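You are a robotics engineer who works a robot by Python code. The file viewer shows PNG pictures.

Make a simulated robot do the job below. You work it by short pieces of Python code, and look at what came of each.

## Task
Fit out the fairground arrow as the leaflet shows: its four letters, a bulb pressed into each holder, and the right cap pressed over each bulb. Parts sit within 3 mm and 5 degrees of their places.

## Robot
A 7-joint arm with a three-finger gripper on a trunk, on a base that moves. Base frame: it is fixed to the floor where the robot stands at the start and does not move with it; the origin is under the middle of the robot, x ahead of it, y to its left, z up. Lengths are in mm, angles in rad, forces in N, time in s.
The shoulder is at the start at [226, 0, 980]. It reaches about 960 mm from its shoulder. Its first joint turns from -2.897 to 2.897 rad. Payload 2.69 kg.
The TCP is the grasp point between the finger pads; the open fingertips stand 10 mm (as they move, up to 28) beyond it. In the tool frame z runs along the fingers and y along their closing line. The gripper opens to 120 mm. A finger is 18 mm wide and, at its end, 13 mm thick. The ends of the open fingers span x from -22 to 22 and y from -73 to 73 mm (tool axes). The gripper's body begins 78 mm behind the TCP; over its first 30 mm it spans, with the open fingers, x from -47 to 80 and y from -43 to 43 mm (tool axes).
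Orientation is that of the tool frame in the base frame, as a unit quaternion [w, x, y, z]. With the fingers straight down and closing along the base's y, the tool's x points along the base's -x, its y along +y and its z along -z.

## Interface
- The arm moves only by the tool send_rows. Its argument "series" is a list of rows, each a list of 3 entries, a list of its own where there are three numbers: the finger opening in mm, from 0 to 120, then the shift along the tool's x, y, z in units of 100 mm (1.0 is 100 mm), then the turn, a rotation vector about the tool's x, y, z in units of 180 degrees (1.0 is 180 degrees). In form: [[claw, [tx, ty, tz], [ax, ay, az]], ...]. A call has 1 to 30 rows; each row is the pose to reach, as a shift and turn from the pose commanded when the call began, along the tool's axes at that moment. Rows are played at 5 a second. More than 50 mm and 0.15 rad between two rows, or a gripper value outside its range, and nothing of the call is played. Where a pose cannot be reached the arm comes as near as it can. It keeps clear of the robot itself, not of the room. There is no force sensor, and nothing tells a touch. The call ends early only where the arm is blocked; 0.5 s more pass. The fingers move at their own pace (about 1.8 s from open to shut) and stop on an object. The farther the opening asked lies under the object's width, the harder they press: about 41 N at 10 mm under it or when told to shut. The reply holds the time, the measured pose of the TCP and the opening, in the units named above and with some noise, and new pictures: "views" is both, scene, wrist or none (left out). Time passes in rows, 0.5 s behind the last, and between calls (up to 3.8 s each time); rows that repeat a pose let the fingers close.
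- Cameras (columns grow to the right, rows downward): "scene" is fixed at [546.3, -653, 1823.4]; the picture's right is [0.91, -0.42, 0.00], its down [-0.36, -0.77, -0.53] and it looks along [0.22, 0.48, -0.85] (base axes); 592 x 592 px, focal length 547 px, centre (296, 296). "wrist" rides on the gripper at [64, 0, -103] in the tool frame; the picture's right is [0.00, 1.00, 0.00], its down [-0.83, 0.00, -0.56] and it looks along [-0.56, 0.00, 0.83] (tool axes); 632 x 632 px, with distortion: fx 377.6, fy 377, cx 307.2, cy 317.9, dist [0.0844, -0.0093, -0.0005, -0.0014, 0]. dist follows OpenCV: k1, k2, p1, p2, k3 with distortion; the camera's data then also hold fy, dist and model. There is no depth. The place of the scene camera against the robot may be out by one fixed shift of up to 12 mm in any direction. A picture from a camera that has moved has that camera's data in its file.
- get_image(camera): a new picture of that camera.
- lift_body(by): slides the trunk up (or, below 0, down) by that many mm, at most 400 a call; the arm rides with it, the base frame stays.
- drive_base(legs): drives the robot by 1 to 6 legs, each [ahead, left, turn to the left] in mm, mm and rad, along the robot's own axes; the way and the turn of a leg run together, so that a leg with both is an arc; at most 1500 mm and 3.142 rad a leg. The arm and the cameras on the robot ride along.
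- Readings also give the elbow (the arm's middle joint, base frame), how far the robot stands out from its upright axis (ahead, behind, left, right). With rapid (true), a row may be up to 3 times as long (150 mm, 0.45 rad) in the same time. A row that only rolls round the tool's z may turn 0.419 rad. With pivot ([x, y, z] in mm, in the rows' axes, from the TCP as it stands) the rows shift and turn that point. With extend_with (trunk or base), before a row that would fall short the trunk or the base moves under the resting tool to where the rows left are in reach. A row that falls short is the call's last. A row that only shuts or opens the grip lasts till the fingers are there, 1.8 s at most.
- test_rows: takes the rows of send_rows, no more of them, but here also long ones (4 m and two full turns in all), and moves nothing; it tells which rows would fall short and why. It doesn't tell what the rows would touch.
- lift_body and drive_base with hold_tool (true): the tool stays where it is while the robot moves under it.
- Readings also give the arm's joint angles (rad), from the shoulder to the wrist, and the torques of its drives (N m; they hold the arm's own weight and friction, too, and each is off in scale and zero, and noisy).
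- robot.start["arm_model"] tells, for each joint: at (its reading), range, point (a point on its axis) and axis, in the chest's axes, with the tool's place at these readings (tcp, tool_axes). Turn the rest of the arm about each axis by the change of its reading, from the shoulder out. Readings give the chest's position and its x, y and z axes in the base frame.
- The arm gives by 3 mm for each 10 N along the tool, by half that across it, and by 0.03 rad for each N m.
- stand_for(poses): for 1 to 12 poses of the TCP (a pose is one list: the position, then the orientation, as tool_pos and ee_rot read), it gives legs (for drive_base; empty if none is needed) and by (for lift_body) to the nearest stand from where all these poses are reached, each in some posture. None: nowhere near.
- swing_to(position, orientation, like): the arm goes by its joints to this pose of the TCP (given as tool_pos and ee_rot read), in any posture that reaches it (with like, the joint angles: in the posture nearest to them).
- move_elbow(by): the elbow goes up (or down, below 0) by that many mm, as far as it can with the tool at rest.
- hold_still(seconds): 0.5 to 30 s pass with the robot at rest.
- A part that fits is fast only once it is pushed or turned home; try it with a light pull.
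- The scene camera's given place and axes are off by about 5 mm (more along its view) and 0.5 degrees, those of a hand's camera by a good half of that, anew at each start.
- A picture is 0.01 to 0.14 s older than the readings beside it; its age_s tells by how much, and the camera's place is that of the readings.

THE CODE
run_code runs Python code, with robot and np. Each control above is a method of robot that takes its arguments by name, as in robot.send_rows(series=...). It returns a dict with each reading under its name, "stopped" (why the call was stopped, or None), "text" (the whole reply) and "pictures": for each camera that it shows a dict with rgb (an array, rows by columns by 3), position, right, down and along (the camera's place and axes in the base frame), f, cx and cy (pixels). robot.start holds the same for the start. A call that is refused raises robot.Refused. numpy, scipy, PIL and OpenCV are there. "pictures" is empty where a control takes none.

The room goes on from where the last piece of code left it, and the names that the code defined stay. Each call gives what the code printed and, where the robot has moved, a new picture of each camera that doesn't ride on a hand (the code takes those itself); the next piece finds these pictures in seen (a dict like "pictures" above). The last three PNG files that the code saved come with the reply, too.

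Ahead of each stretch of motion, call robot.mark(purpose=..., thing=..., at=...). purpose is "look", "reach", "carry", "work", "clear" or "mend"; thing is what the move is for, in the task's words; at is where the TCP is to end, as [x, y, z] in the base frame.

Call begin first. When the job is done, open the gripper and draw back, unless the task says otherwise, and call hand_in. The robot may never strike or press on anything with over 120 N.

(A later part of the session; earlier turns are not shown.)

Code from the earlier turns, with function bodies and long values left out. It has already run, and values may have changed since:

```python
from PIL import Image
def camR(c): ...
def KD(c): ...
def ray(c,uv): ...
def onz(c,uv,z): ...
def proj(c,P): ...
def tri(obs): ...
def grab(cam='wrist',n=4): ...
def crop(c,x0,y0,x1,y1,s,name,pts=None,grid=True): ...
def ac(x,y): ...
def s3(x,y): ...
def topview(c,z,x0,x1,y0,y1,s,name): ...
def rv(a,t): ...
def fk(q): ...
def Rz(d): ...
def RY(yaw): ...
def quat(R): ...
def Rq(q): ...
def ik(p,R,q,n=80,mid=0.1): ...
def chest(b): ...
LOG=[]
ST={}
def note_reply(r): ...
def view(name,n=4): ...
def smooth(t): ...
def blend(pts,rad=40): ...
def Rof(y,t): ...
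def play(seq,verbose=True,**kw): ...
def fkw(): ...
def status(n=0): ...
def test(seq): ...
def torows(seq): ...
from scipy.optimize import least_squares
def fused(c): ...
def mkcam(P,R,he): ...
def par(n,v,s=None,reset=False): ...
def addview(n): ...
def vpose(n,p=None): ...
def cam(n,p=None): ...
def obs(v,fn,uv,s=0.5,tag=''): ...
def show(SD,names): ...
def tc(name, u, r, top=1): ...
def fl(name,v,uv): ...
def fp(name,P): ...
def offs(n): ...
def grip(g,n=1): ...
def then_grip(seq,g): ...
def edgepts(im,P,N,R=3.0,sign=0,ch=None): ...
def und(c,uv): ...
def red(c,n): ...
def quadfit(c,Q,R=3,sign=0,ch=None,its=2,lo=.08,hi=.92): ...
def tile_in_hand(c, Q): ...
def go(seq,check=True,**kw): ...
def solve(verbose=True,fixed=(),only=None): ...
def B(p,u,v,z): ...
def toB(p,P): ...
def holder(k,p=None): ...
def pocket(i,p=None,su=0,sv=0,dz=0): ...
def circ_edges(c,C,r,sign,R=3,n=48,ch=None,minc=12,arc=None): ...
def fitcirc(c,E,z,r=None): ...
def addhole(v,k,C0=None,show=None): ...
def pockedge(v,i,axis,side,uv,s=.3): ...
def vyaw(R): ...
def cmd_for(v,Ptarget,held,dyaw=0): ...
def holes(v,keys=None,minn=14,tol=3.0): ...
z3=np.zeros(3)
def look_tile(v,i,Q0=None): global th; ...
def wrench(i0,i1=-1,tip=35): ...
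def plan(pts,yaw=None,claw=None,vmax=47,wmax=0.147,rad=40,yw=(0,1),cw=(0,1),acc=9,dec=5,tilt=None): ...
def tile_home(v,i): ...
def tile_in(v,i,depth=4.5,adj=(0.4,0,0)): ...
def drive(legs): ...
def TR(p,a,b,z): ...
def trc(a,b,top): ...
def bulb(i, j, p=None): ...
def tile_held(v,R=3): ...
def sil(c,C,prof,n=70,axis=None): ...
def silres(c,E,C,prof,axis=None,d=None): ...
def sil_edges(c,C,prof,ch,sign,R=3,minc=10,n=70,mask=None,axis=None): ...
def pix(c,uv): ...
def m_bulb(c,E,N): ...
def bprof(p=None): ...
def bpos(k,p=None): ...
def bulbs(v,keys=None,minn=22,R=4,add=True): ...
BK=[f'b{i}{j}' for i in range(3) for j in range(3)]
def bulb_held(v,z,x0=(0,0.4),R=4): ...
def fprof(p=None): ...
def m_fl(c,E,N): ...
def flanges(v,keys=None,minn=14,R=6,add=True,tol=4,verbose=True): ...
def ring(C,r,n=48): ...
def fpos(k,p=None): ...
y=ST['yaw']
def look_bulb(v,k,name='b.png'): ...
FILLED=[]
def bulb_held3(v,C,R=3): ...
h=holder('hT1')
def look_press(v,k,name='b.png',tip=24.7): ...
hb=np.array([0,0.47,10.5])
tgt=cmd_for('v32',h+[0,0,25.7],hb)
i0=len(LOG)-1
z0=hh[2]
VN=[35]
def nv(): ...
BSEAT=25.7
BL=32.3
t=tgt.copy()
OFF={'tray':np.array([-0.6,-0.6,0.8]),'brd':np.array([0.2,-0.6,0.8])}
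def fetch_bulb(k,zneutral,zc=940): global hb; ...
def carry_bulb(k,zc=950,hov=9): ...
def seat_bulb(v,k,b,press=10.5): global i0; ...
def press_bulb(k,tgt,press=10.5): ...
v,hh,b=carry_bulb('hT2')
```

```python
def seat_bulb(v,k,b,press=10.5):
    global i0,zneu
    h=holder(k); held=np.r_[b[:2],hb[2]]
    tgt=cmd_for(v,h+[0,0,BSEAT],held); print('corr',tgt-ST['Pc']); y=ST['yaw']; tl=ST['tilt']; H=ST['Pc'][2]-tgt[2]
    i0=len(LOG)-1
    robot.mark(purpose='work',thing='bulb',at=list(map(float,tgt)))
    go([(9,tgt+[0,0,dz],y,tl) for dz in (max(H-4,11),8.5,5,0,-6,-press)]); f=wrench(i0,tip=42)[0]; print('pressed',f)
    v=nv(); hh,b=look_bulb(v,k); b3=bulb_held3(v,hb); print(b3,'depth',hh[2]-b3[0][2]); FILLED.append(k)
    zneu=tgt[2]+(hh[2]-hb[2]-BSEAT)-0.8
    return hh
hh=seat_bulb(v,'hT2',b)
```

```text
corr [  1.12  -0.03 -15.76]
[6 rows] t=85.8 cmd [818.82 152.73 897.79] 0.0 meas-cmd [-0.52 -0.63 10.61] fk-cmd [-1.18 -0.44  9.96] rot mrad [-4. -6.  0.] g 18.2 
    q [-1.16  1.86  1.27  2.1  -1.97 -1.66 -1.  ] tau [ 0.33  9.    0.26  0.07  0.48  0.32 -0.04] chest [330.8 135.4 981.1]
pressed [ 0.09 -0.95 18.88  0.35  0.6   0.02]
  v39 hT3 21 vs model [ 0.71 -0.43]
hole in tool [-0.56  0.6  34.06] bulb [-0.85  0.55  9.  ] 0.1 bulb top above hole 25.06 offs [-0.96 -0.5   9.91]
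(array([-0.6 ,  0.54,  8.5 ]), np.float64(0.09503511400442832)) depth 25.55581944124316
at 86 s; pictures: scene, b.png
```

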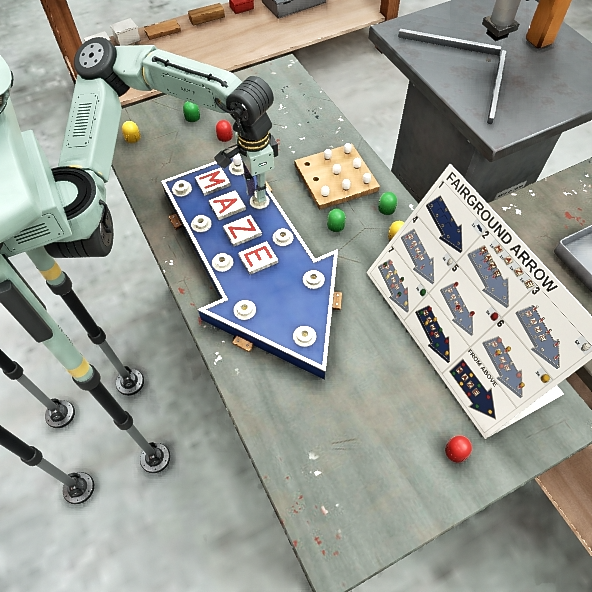

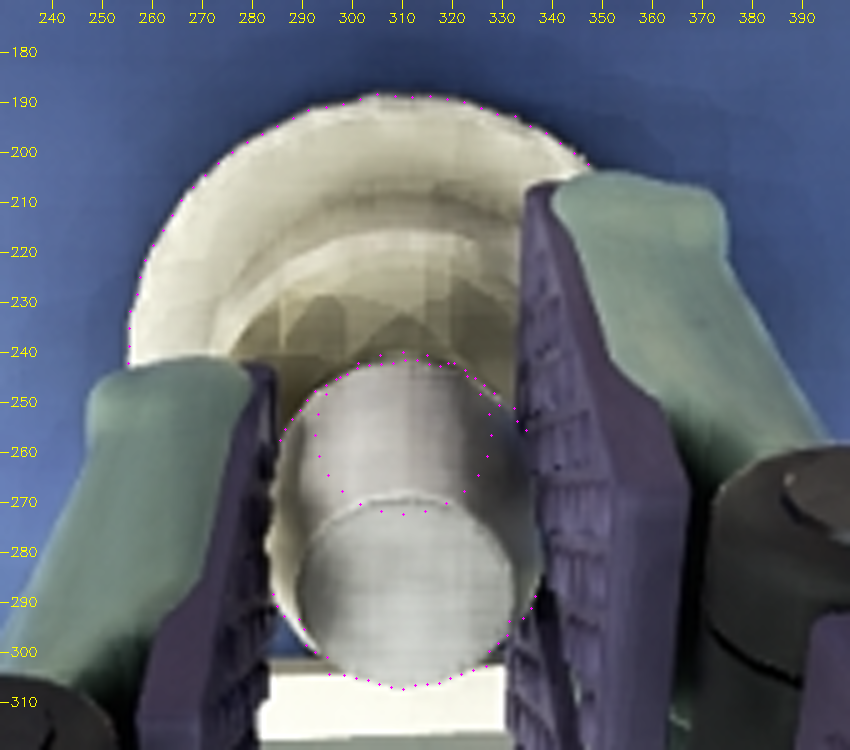

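```python
OFF['brd']=np.array([-0.6,-0.6,0.3])
fetch_bulb('b00',zneu-2)
assert 17.3<ST['g']<19.8
v,hh,b=carry_bulb('hT3')
```

```text
[11 rows] t=90.1 cmd [975.83 126.34 871.34] 0.0 meas-cmd [-0.73 -0.74 -1.54] fk-cmd [-0.08 -0.82 -0.85] rot mrad [ 0.  0. -6.] g 18.9 
    q [-0.79  1.82  1.49  1.58 -1.82 -1.64 -0.8 ] tau [ 0.4  19.07 -6.06 -1.28  0.01 -0.05 -0.02] chest [333.  135.9 978.3]
  v40 b10 54 vs model [ 0.52 -0.35] 0.08
  v40 b12 34 vs model [ 0.37 -0.34] 0.12
  v40 b20 39 vs model [ 0.65 -0.3 ] 0.19
from tray [-0.16 -0.43  7.85] held [-0.34  0.56  7.85] 0.07 offs [-1.07 -0.64 -1.15]
[12 rows] t=92.8 cmd [824.14  32.88 923.4 ] 0.0 meas-cmd [-1.64  0.52  0.7 ] fk-cmd [-0.35  1.04  0.52] rot mrad [ 0.  0. -6.] g 18.9 
    q [-0.83  1.91  1.27  2.02 -2.   -1.67 -1.25] tau [-0.06 14.12 -5.41 -2.36  0.04  0.06 -0.04] chest [333.  135.9 978.1]
  v41 hT4 27 vs model [-0.32  0.52]
 skip hB1 11 [ 268.32 -331.41]
hole in tool [-0.66 -0.51 50.38] bulb [-0.31  0.59  7.85] 0.12 bulb top above hole 42.53 offs [-0.97  0.52  0.62]
at 93 s; pictures: scene, b.png, a.png
```

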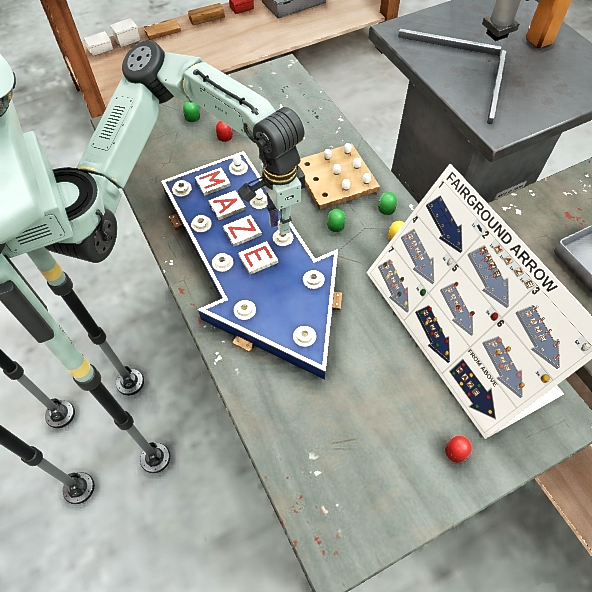

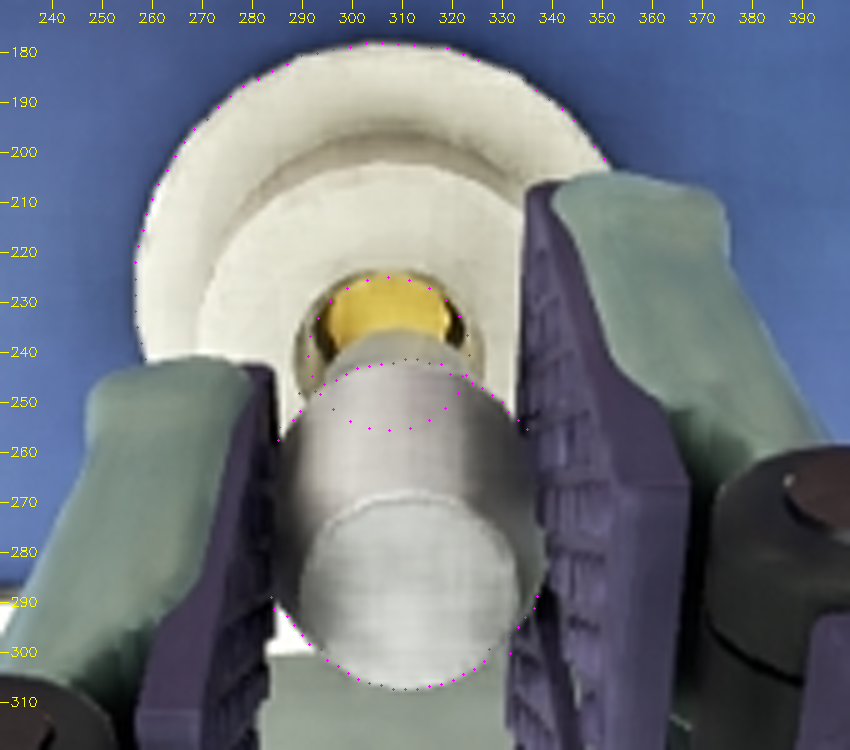

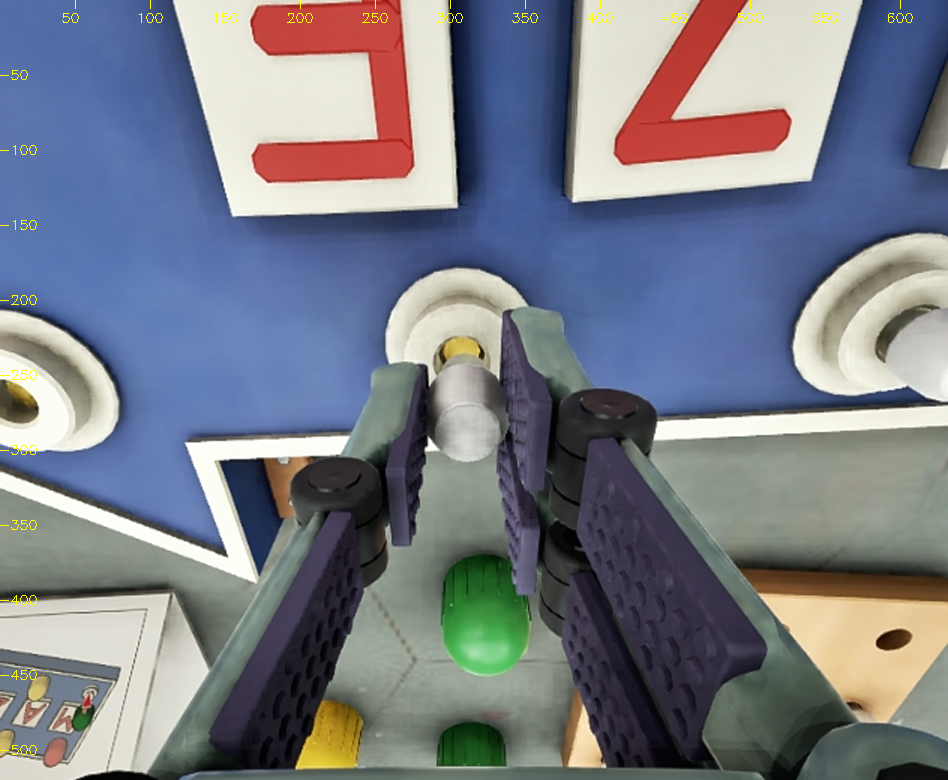

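```python
def seated(hh): 
    d=hh[2]-hb[2]; ok=23.3<d<26.6; print('seat',round(d,2),ok); return ok
hh=seat_bulb(v,'hT3',b); assert seated(hh)
Image.open('b.png').save('c.png')
fetch_bulb('b10',zneu-2)
assert 17.3<ST['g']<19.8
v,hh,b=carry_bulb('hT4',zc=955)
```

```text
corr [  0.39  -1.14 -16.82]
[6 rows] t=94.2 cmd [824.52  31.74 896.08] 0.0 meas-cmd [-0.82 -0.14 11.02] fk-cmd [-0.63 -0.44 11.03] rot mrad [ 0. -6. -4.] g 18.9 
    q [-0.83  1.88  1.31  2.04 -1.97 -1.65 -1.26] tau [ 0.67  8.6  -0.08  0.64  0.    0.76 -0.08] chest [331.7 134.7 979.2]
pressed [ 1.16  1.4  19.31  0.32  0.5  -0.03]
hole in tool [-0.34  0.48 33.28] bulb [-0.38  0.51  7.85] 0.07 bulb top above hole 25.42 offs [-1.2   0.62 10.85]
(array([-0.42,  0.53,  7.91]), np.float64(0.0964362438682782)) depth 25.366627565331413
seat 25.42 True
[12 rows] t=98.7 cmd [1030.77  122.83  872.33] 0.0 meas-cmd [-0.27  0.07  0.97] fk-cmd [-0.6   0.04 -0.02] rot mrad [-2.  2. -2.] g 18.9 
    q [-0.65  1.77  1.48  1.32 -1.75 -1.71 -0.68] tau [ 0.4  21.94 -5.79 -0.71  0.   -0.07 -0.01] chest [332.4 136.3 977.8]
  v43 b11 39 vs model [0.74 0.53] 0.06
  v43 b20 34 vs model [0.98 0.68] 0.08
  v43 b22 28 vs model [0.48 0.81] 0.17
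from tray [-0.25 -0.04 10.65] held [-0.32  0.54 10.65] 0.09 offs [-1.23 -0.5   0.66]
[15 rows] t=102.0 cmd [836.81 -96.59 926.19] 0.0 meas-cmd [-2.21  0.19  0.01] fk-cmd [-1.67  1.48  0.32] rot mrad [ 0.  2. -4.] g 18.9 
    q [-0.46  1.95  1.38  1.81 -1.99 -1.65 -1.41] tau [ 0.88 15.4  -5.52 -2.7   0.06  0.01 -0.03] chest [332.4 136.3 978.3]
hole in tool [-2.49 -0.15 53.36] bulb [-0.3   0.51 10.65] 0.13 bulb top above hole 42.72 offs [-2.68  0.19  0.82]
at 102 s; pictures: scene, c.png, b.png, a.png
```

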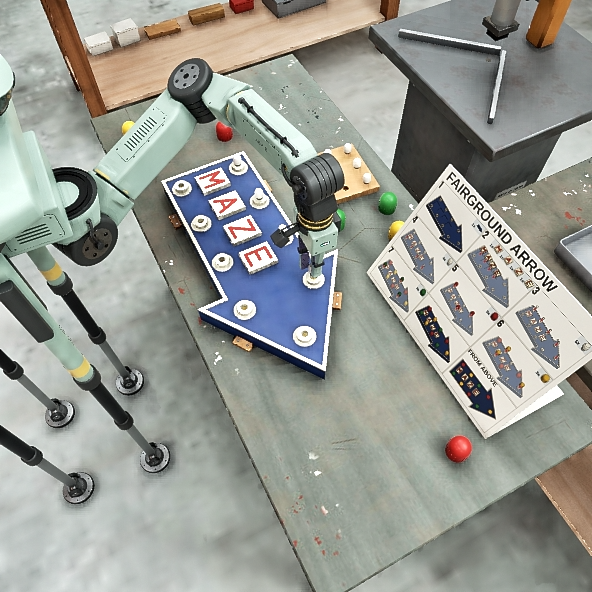

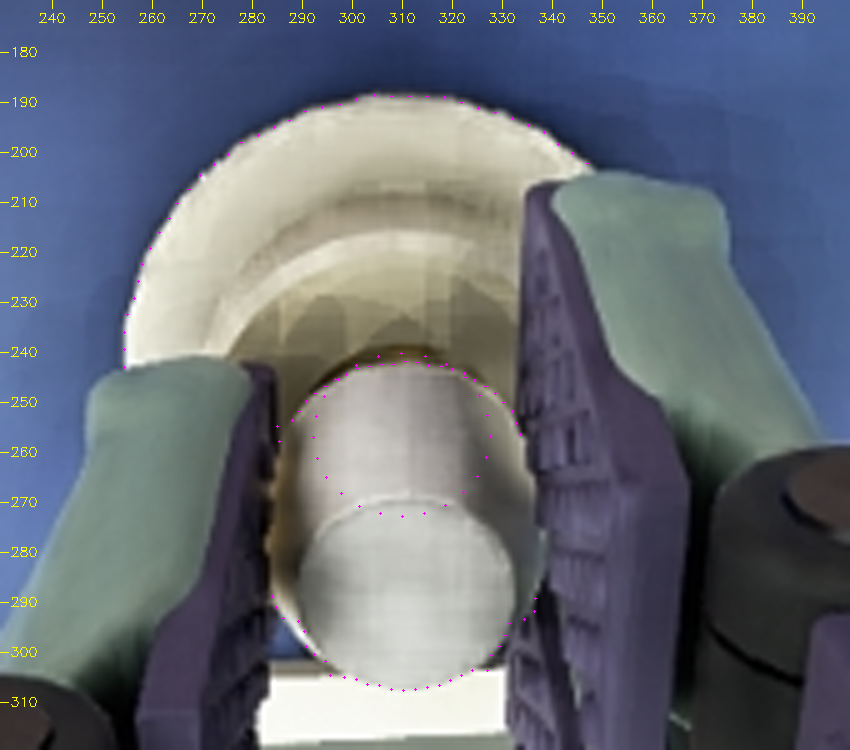

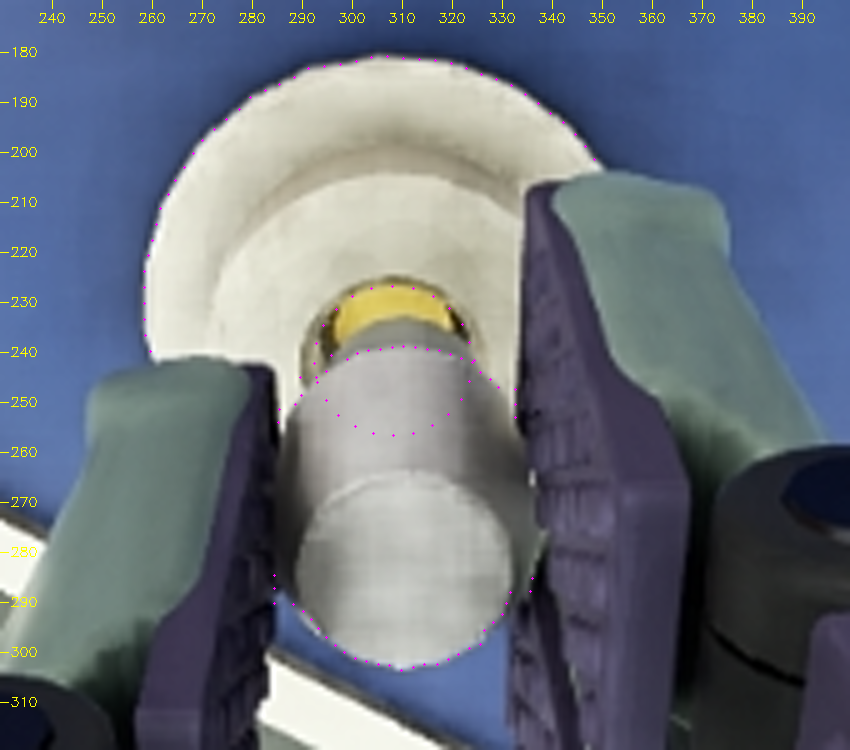

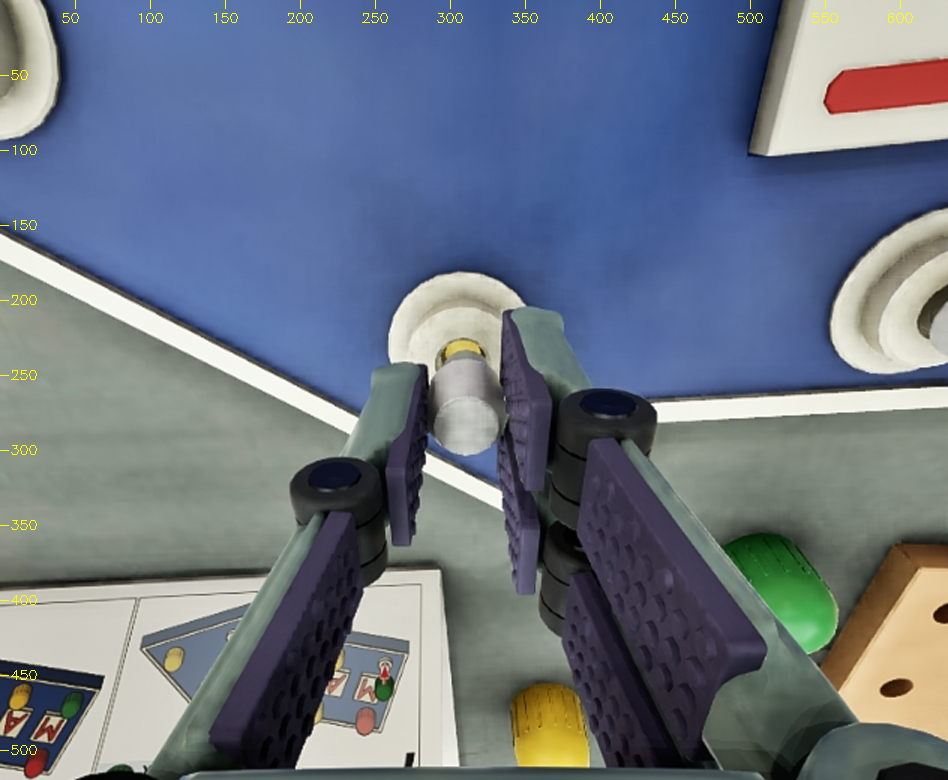

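```python
hh=seat_bulb(v,'hT4',b); assert seated(hh)
Image.open('b.png').save('c.png')
OFF['tray']=np.array([-0.9,-0.6,0.2])
fetch_bulb('b20',zneu-2)
assert 17.3<ST['g']<19.8
OFF['brd']=np.array([-2.5,0.5,0.8])
v,hh,b=carry_bulb('hT5',zc=956)
```

```text
corr [  2.12  -0.75 -17.02]
[6 rows] t=103.5 cmd [838.92 -97.33 898.68] 0.0 meas-cmd [-1.82  0.93 10.62] fk-cmd [-1.36  0.42 10.43] rot mrad [-2.  0. -4.] g 18.9 
    q [-0.45  1.92  1.41  1.83 -1.95 -1.63 -1.41] tau [ 0.95  9.61 -0.48  0.66 -0.17  0.52 -0.08] chest [332.  135.5 979.3]
pressed [ 3.32 -0.46 17.73  0.68  0.75 -0.04]
hole in tool [ 0.06  0.57 35.88] bulb [-0.36  0.57 10.65] 0.07 bulb top above hole 25.23 offs [-2.39  0.21 10.85]
(array([-0.48,  0.56, 10.9 ]), np.float64(0.09049943407819239)) depth 24.9773682831565
seat 25.23 True
[15 rows] t=108.4 cmd [1085.67  119.41  871.64] 0.0 meas-cmd [-1.17 -2.11 -0.04] fk-cmd [-0.72 -1.44  1.14] rot mrad [-2.  0. -4.] g 18.8 
    q [-0.48  1.78  1.54  1.   -1.73 -1.71 -0.53] tau [ 0.51 24.64 -4.91 -0.66 -0.01 -0.08 -0.02] chest [333.  135.4 978.9]
  v46 b11 61 vs model [ 0.97 -0.26] 0.07
  v46 b21 46 vs model [ 0.78 -0.19] 0.06
from tray [-0.9   1.41 10.47] held [-0.98  0.55 10.47] 0.08 offs [-1.8  -1.53  1.17]
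[18 rows] t=112.3 cmd [ 763.02 -211.08  925.51] 0.0 meas-cmd [-3.02 -0.32  0.69] fk-cmd [-2.89  0.07  0.82] rot mrad [-2.  0. -4.] g 18.8 
    q [-0.14  1.95  1.4   1.77 -1.98 -1.66 -1.68] tau [ 0.02 16.25 -5.79 -2.2   0.03  0.01 -0.02] chest [333.  135.4 978.4]
hole in tool [-1.94  1.17 53.  ] bulb [-1.04  0.46 10.47] 0.1 bulb top above hole 42.53 offs [-3.44  0.    1.14]
at 112 s; pictures: scene, c.png, b.png, a.png
```

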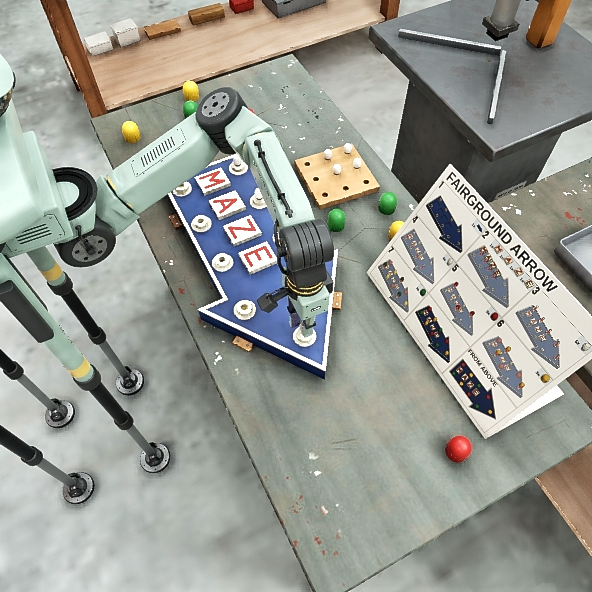

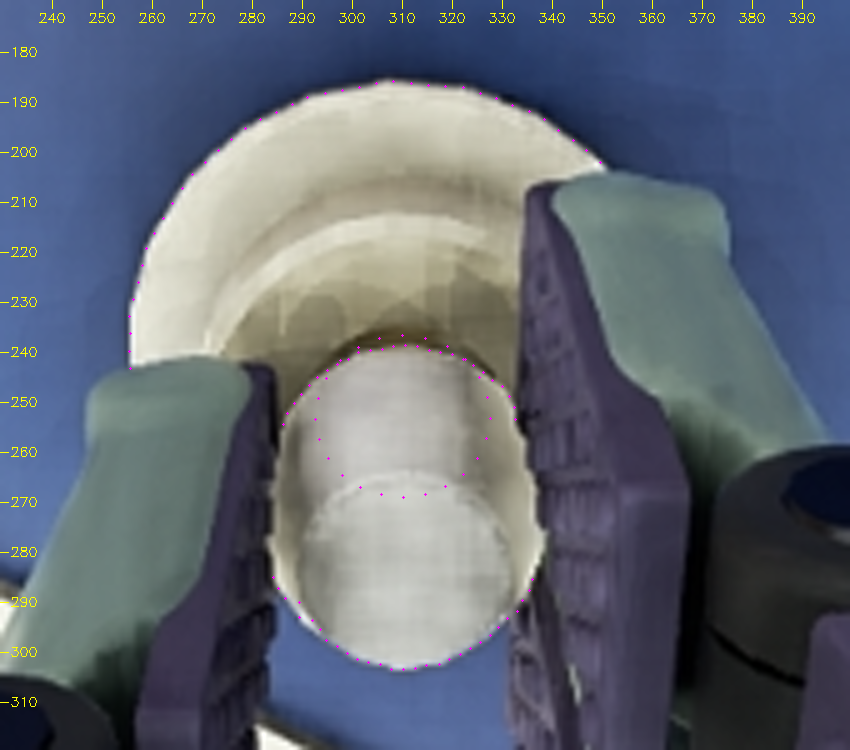

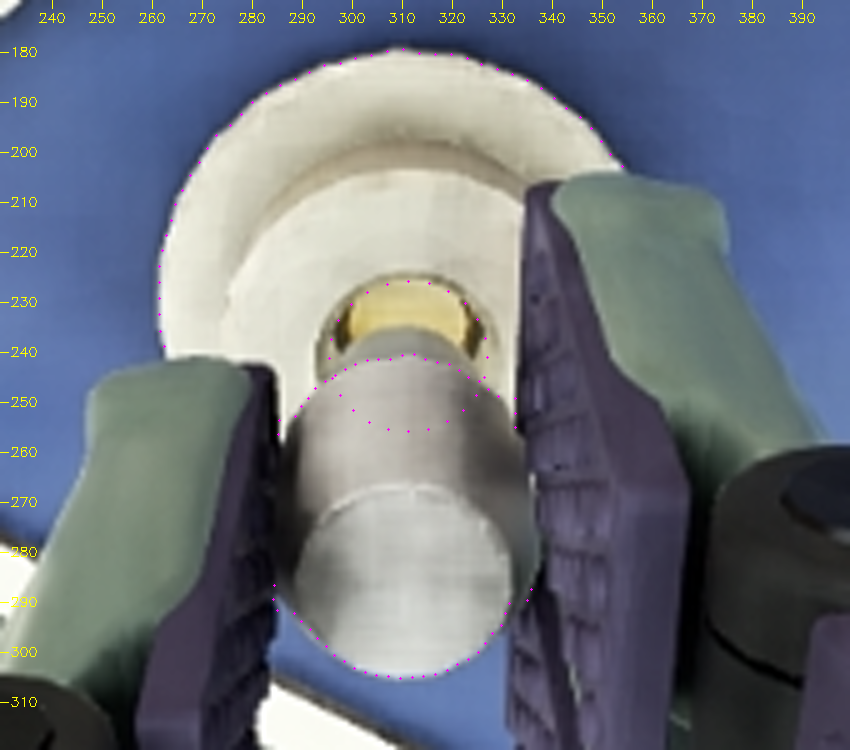

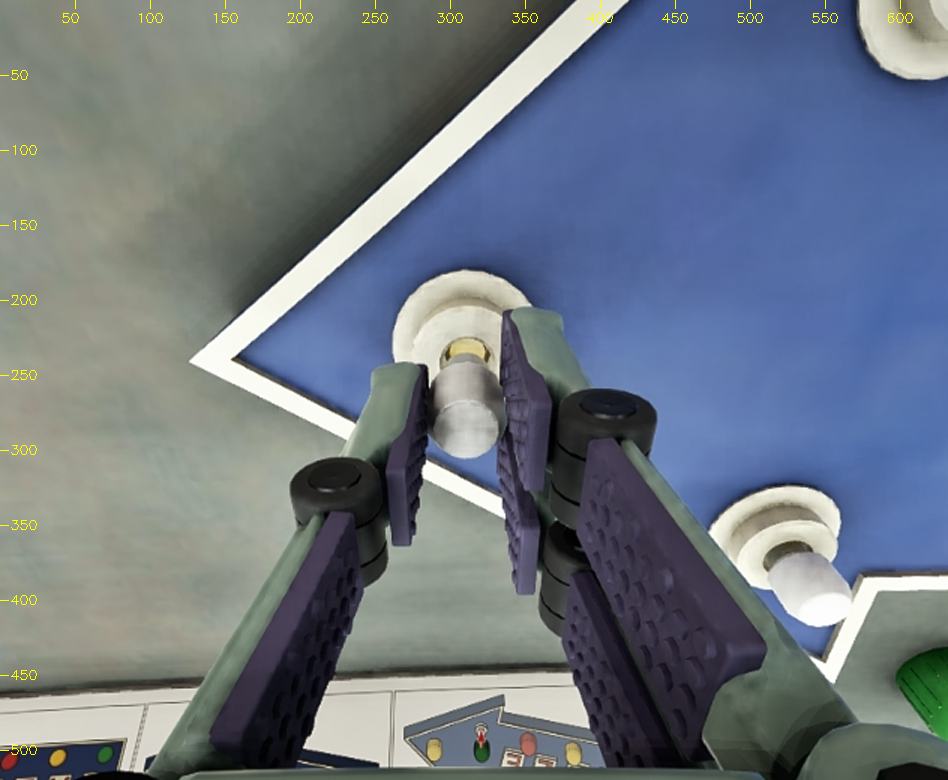

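```python
hh=seat_bulb(v,'hT5',b); assert seated(hh)
Image.open('b.png').save('c.png')
OFF['tray']=np.array([-1.4,-1.3,0.6])
fetch_bulb('b11',zneu-2,zc=950)
assert 17.3<ST['g']<19.8
OFF['brd']=np.array([-2.5,0.0,0.8])
v,hh,b=carry_bulb('hB4',zc=960)
```

```text
corr [  0.88   0.62 -16.83]
[6 rows] t=113.8 cmd [ 763.89 -210.46  898.18] 0.0 meas-cmd [-2.69  0.46 10.72] fk-cmd [-2.61 -0.41 11.04] rot mrad [-8.  0. -4.] g 18.8 
    q [-0.14  1.92  1.42  1.79 -1.94 -1.63 -1.68] tau [ 0.3   9.68 -0.05 -0.19  0.49 -0.02 -0.02] chest [331.6 135.5 978.8]
pressed [-0.86  0.54 17.48 -0.06  0.19  0.01]
hole in tool [-0.85  0.56 35.5 ] bulb [-1.07  0.53 10.47] 0.07 bulb top above hole 25.03 offs [-3.27  0.14 10.97]
(array([-1.03,  0.52, 10.36]), np.float64(0.08237914749871234)) depth 25.138908914497236
seat 25.03 True
[18 rows] t=119.4 cmd [1034.14  177.97  871.24] 0.0 meas-cmd [ 0.56 -0.37  1.76] fk-cmd [-0.44 -1.46  0.29] rot mrad [-6.  0. -6.] g 19.0 
    q [-0.72  1.72  1.42  1.3  -1.68 -1.76 -0.59] tau [ 0.4  22.42 -5.81 -0.14  0.   -0.06 -0.01] chest [332.4 134.8 978.2]
  v49 b12 41 vs model [1.02 0.14] 0.06
  v49 b21 33 vs model [ 1.38 -0.13] 0.09
from tray [ 0.65  0.08 10.07] held [ 0.5   0.51 10.07] 0.09 offs [-0.74 -0.88  1.17]
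[18 rows] t=123.4 cmd [ 679.84 -104.15  925.11] 0.0 meas-cmd [-2.34  0.65  1.39] fk-cmd [-2.31 -0.11  0.83] rot mrad [-6.  0. -4.] g 19.0 
    q [-0.44  1.91  1.18  2.21 -2.08 -1.66 -1.85] tau [ 0.6  11.89 -4.68 -3.19  0.03  0.02  0.03] chest [332.4 134.8 978.4]
  v50 hB3 28 vs model [-0.1  -0.82]
hole in tool [ 0.72  0.01 52.93] bulb [ 0.43  0.5  10.07] 0.1 bulb top above hole 42.86 offs [-2.21  0.79  1.46]
at 123 s; pictures: scene, c.png, b.png, a.png
```

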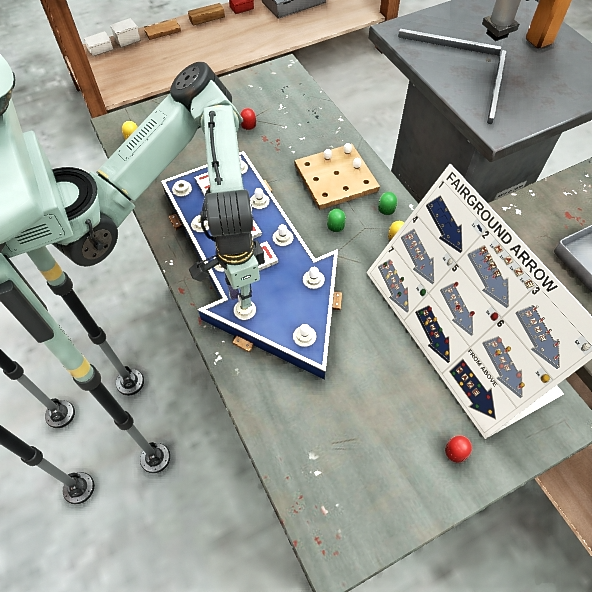

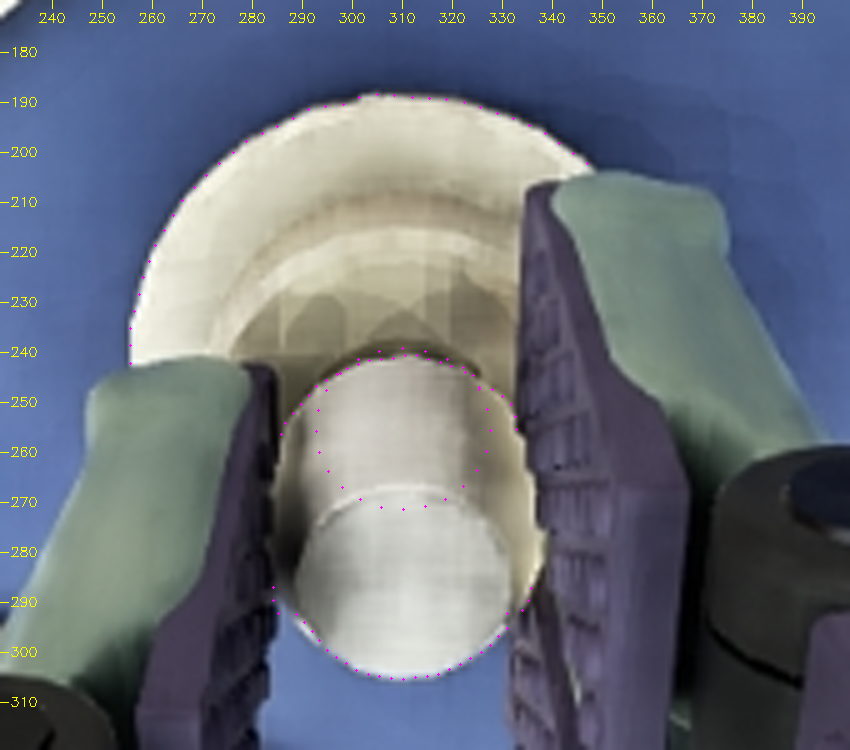

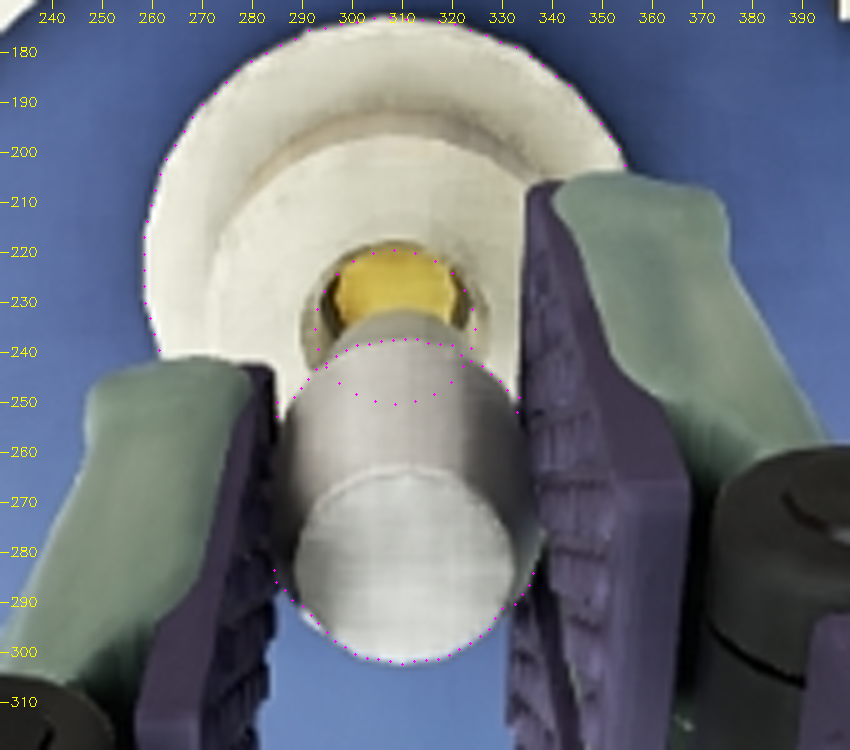

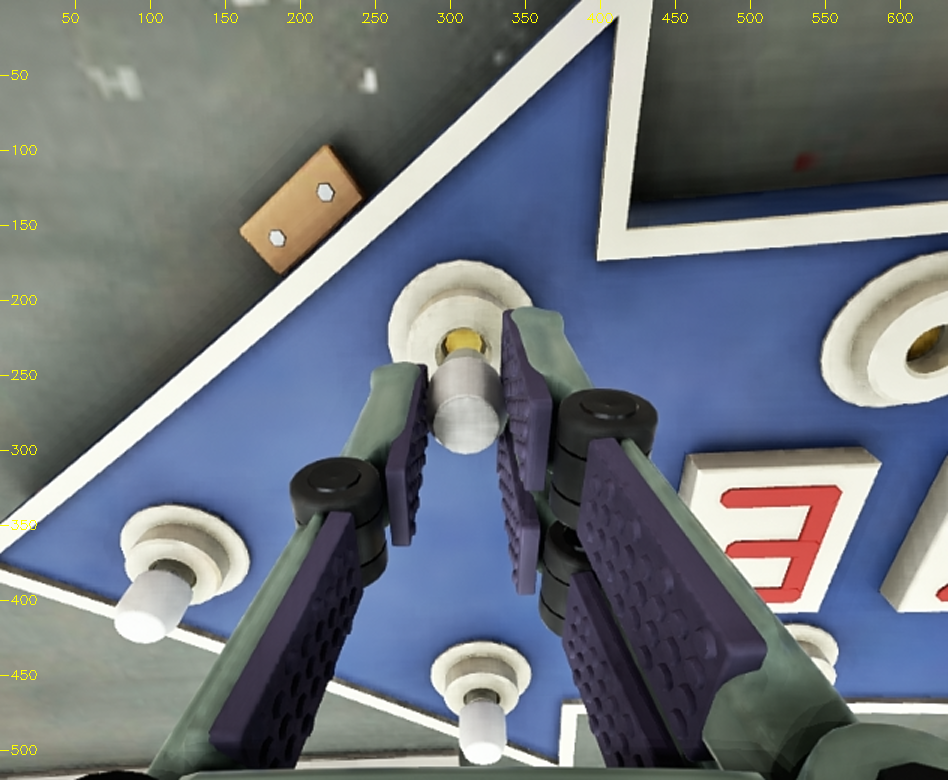

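```python
def check_bulb(v,k):
    c=cam(v); C=holder(k)+[0,0,25.4]
    m=lambda c,E,N:(lambda i,o:(i.min(1)>110)&(o[:,2]>o[:,0]*1.25))(pix(c,E-2.5*N),pix(c,E+2.5*N))
    for R in (4,2):
        E=sil_edges(c,C,bprof(),[1,0,0],-1,R,mask=m,n=90)
        if len(E)<12: return None
        r=least_squares(lambda x:np.r_[silres(c,E,x,bprof()),(x[:2]-holder(k)[:2])*1.0],C,loss='cauchy',f_scale=.3); C=r.x
    return k,len(E),C-holder(k)
for k in ['hT5','hT4']: print(check_bulb(v,k))
hh=seat_bulb(v,'hB4',b); assert seated(hh)
Image.open('b.png').save('c.png')
OFF['tray']=np.array([-1.2,-1.2,0.9])
fetch_bulb('b21',zneu-2,zc=950)
assert 17.3<ST['g']<19.8
OFF['brd']=np.array([-1.5,0.0,0.8])
v,hh,b=carry_bulb('hB3',zc=960)
```

```text
('hT5', 19, array([ 0.04,  0.15, 25.79]))
('hT4', 19, array([-0.05,  0.08, 25.3 ]))
corr [ -0.35  -0.72 -17.16]
[6 rows] t=124.9 cmd [ 679.49 -104.87  897.46] 0.0 meas-cmd [-2.19  0.57 10.64] fk-cmd [-2.64 -0.53 10.84] rot mrad [-6. -2. -4.] g 19.0 
    q [-0.43  1.89  1.22  2.23 -2.03 -1.63 -1.87] tau [ 0.69  9.06  0.03  0.58  0.09  0.57 -0.08] chest [331.3 135.1 979. ]
pressed [ 2.7  -0.52 19.    0.72  0.63 -0.11]
hole in tool [ 0.52  0.73 35.02] bulb [ 0.27  0.55 10.07] 0.06 bulb top above hole 24.95 offs [-2.19  0.76 11.22]
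(array([0.39, 0.53, 9.83]), np.float64(0.0780212647453693)) depth 25.194810233699606
seat 24.95 True
[19 rows] t=130.7 cmd [1088.92  174.99  870.94] 0.0 meas-cmd [ 0.08 -1.39  1.26] fk-cmd [ 0.11 -0.85  0.67] rot mrad [-6.  0. -6.] g 18.8 
    q [-0.55  1.74  1.48  0.97 -1.66 -1.75 -0.43] tau [ 0.43 24.86 -4.78 -0.11  0.01 -0.05 -0.02] chest [333.1 135.9 976.6]
  v52 b12 62 vs model [ 0.9  -0.27] 0.06
  v52 b22 42 vs model [ 0.86 -0.19] 0.06
from tray [ 0.34  0.61 10.15] held [ 0.18  0.52 10.15] 0.09 offs [-0.86 -1.32  1.55]
[18 rows] t=134.7 cmd [679.82  25.94 925.19] 0.0 meas-cmd [-2.42  1.06  0.31] fk-cmd [-0.48  1.58  0.  ] rot mrad [-6.  0. -6.] g 18.8 
    q [-0.94  1.93  1.05  2.41 -2.19 -1.61 -1.57] tau [ 0.57 10.12 -3.8  -3.61  0.03  0.04 -0.04] chest [333.6 136.3 980.1]
  v53 hB2 48 vs model [0.56 1.15]
hole in tool [-0.02  0.04 51.07] bulb [ 0.08  0.46 10.15] 0.11 bulb top above hole 40.92 offs [-1.64  0.66 -0.48]
at 135 s; pictures: scene, c.png, b.png, a.png
```

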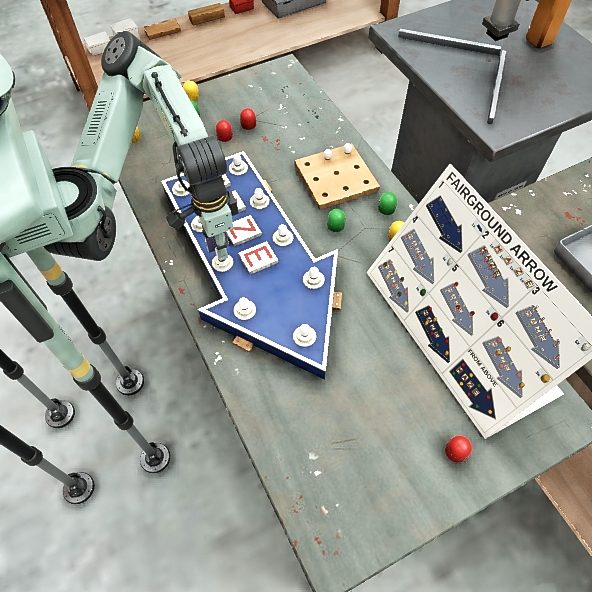

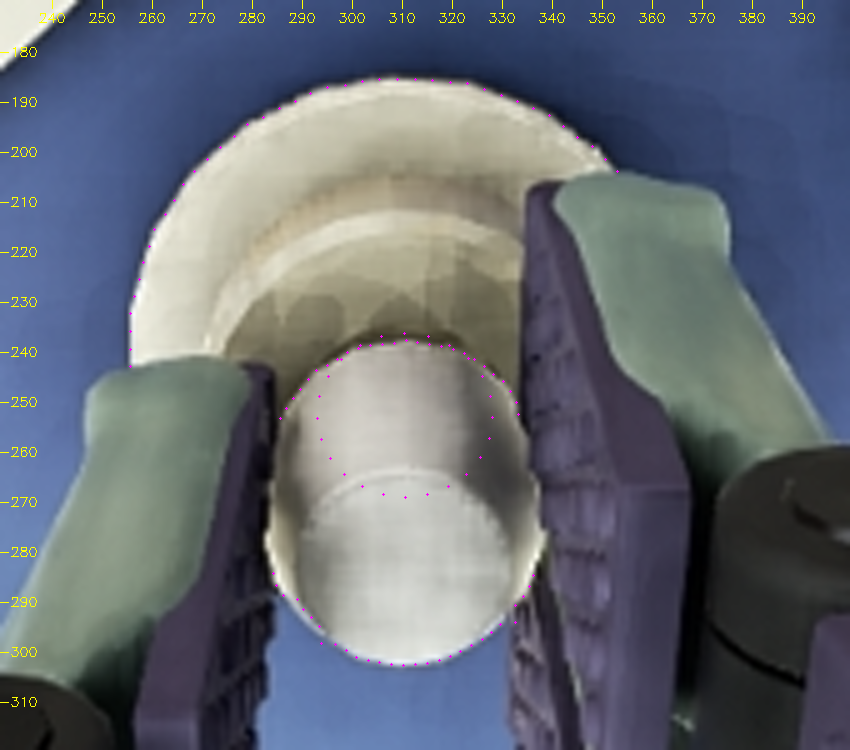

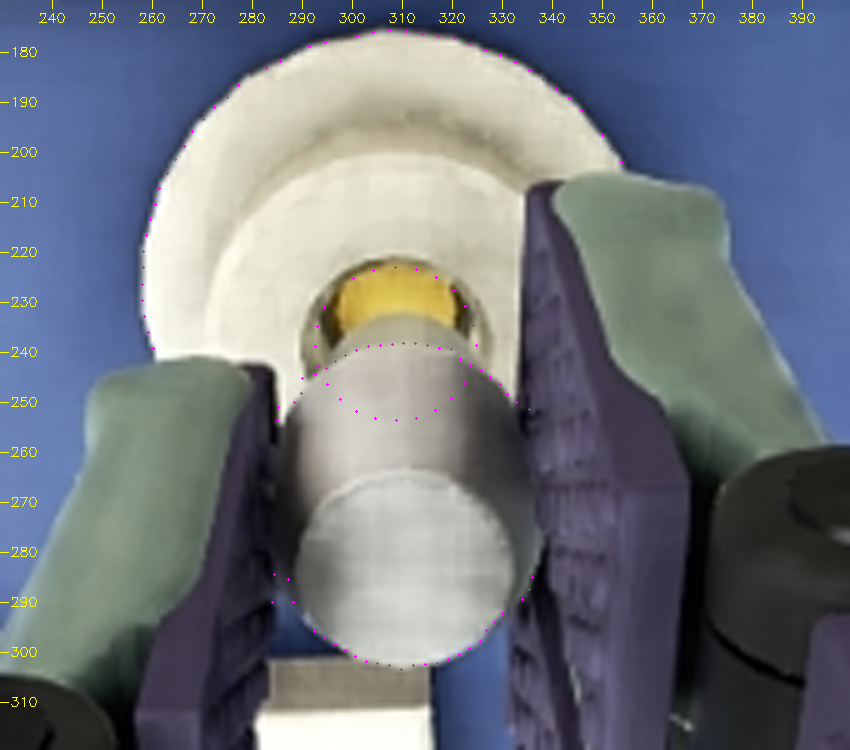

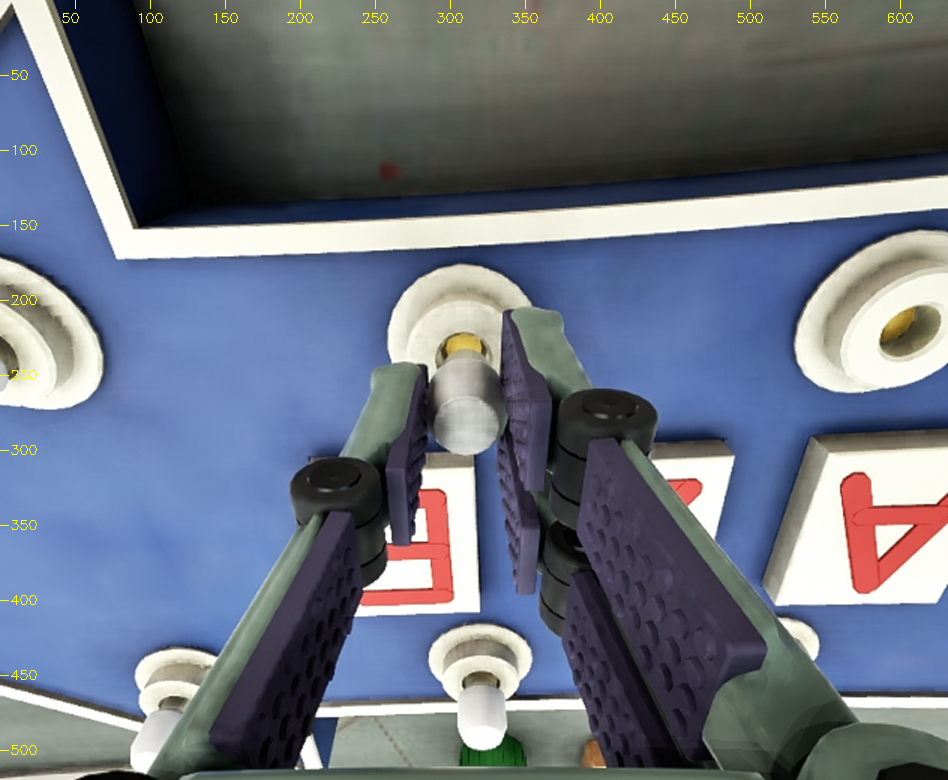

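```python
print(check_bulb(v,'hT3'))
hh=seat_bulb(v,'hB3',b); assert seated(hh)
Image.open('b.png').save('c.png')
fetch_bulb('b12',zneu-2,zc=950)
assert 17.3<ST['g']<19.8
OFF['brd']=np.array([-0.8,0.0,0.3])
v,hh,b=carry_bulb('hB2',zc=960)
```

```text
None
corr [  0.05  -0.56 -15.22]
[6 rows] t=136.1 cmd [679.86  25.38 899.48] 0.0 meas-cmd [-1.56  1.12  9.02] fk-cmd [-0.6   1.31  8.36] rot mrad [-6. -2. -6.] g 18.8 
    q [-0.94  1.93  1.1   2.44 -2.15 -1.58 -1.57] tau [ 1.01  8.51  0.16  0.14  0.26  0.4  -0.08] chest [332.1 136.1 979.9]
pressed [ 0.69  0.98 18.58  0.11  0.42 -0.04]
hole in tool [ 0.56  0.6  35.19] bulb [ 0.11  0.53 10.15] 0.07 bulb top above hole 25.05 offs [-1.24  0.66  9.37]
(array([ 0.16,  0.56, 10.02]), np.float64(0.07749557326167)) depth 25.170636621515634
seat 25.05 True
[17 rows] t=141.8 cmd [1036.81  232.81  870.55] 0.0 meas-cmd [-0.41  0.59  1.55] fk-cmd [ 0.55 -0.15  0.35] rot mrad [-6. -2. -6.] g 18.6 
    q [-0.79  1.75  1.46  1.25 -1.71 -1.72 -0.47] tau [ 0.48 22.81 -5.7  -0.43  0.   -0.05 -0.01] chest [333.2 135.8 979.8]
  v55 b22 34 vs model [0.5  0.67] 0.07
from tray [ 0.86 -0.33  9.16] held [0.72 0.51 9.16] 0.08 offs [-0.15 -0.46  0.95]
[17 rows] t=145.5 cmd [674.41 145.79 924.7 ] 0.0 meas-cmd [-1.21 -0.59 -0.2 ] fk-cmd [0.14 0.61 0.2 ] rot mrad [-6.  0. -6.] g 18.6 
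    q [-1.4   1.84  0.97  2.48 -2.21 -1.69 -1.2 ] tau [ 0.46 10.69 -3.74 -3.52  0.05  0.04 -0.05] chest [333.2 135.8 980. ]
  v56 hB1 42 vs model [0.04 0.33]
hole in tool [ 0.81  0.79 51.44] bulb [0.69 0.55 9.16] 0.1 bulb top above hole 42.28 offs [-0.69 -0.05  0.38]
at 146 s; pictures: scene, c.png, b.png, a.png
```

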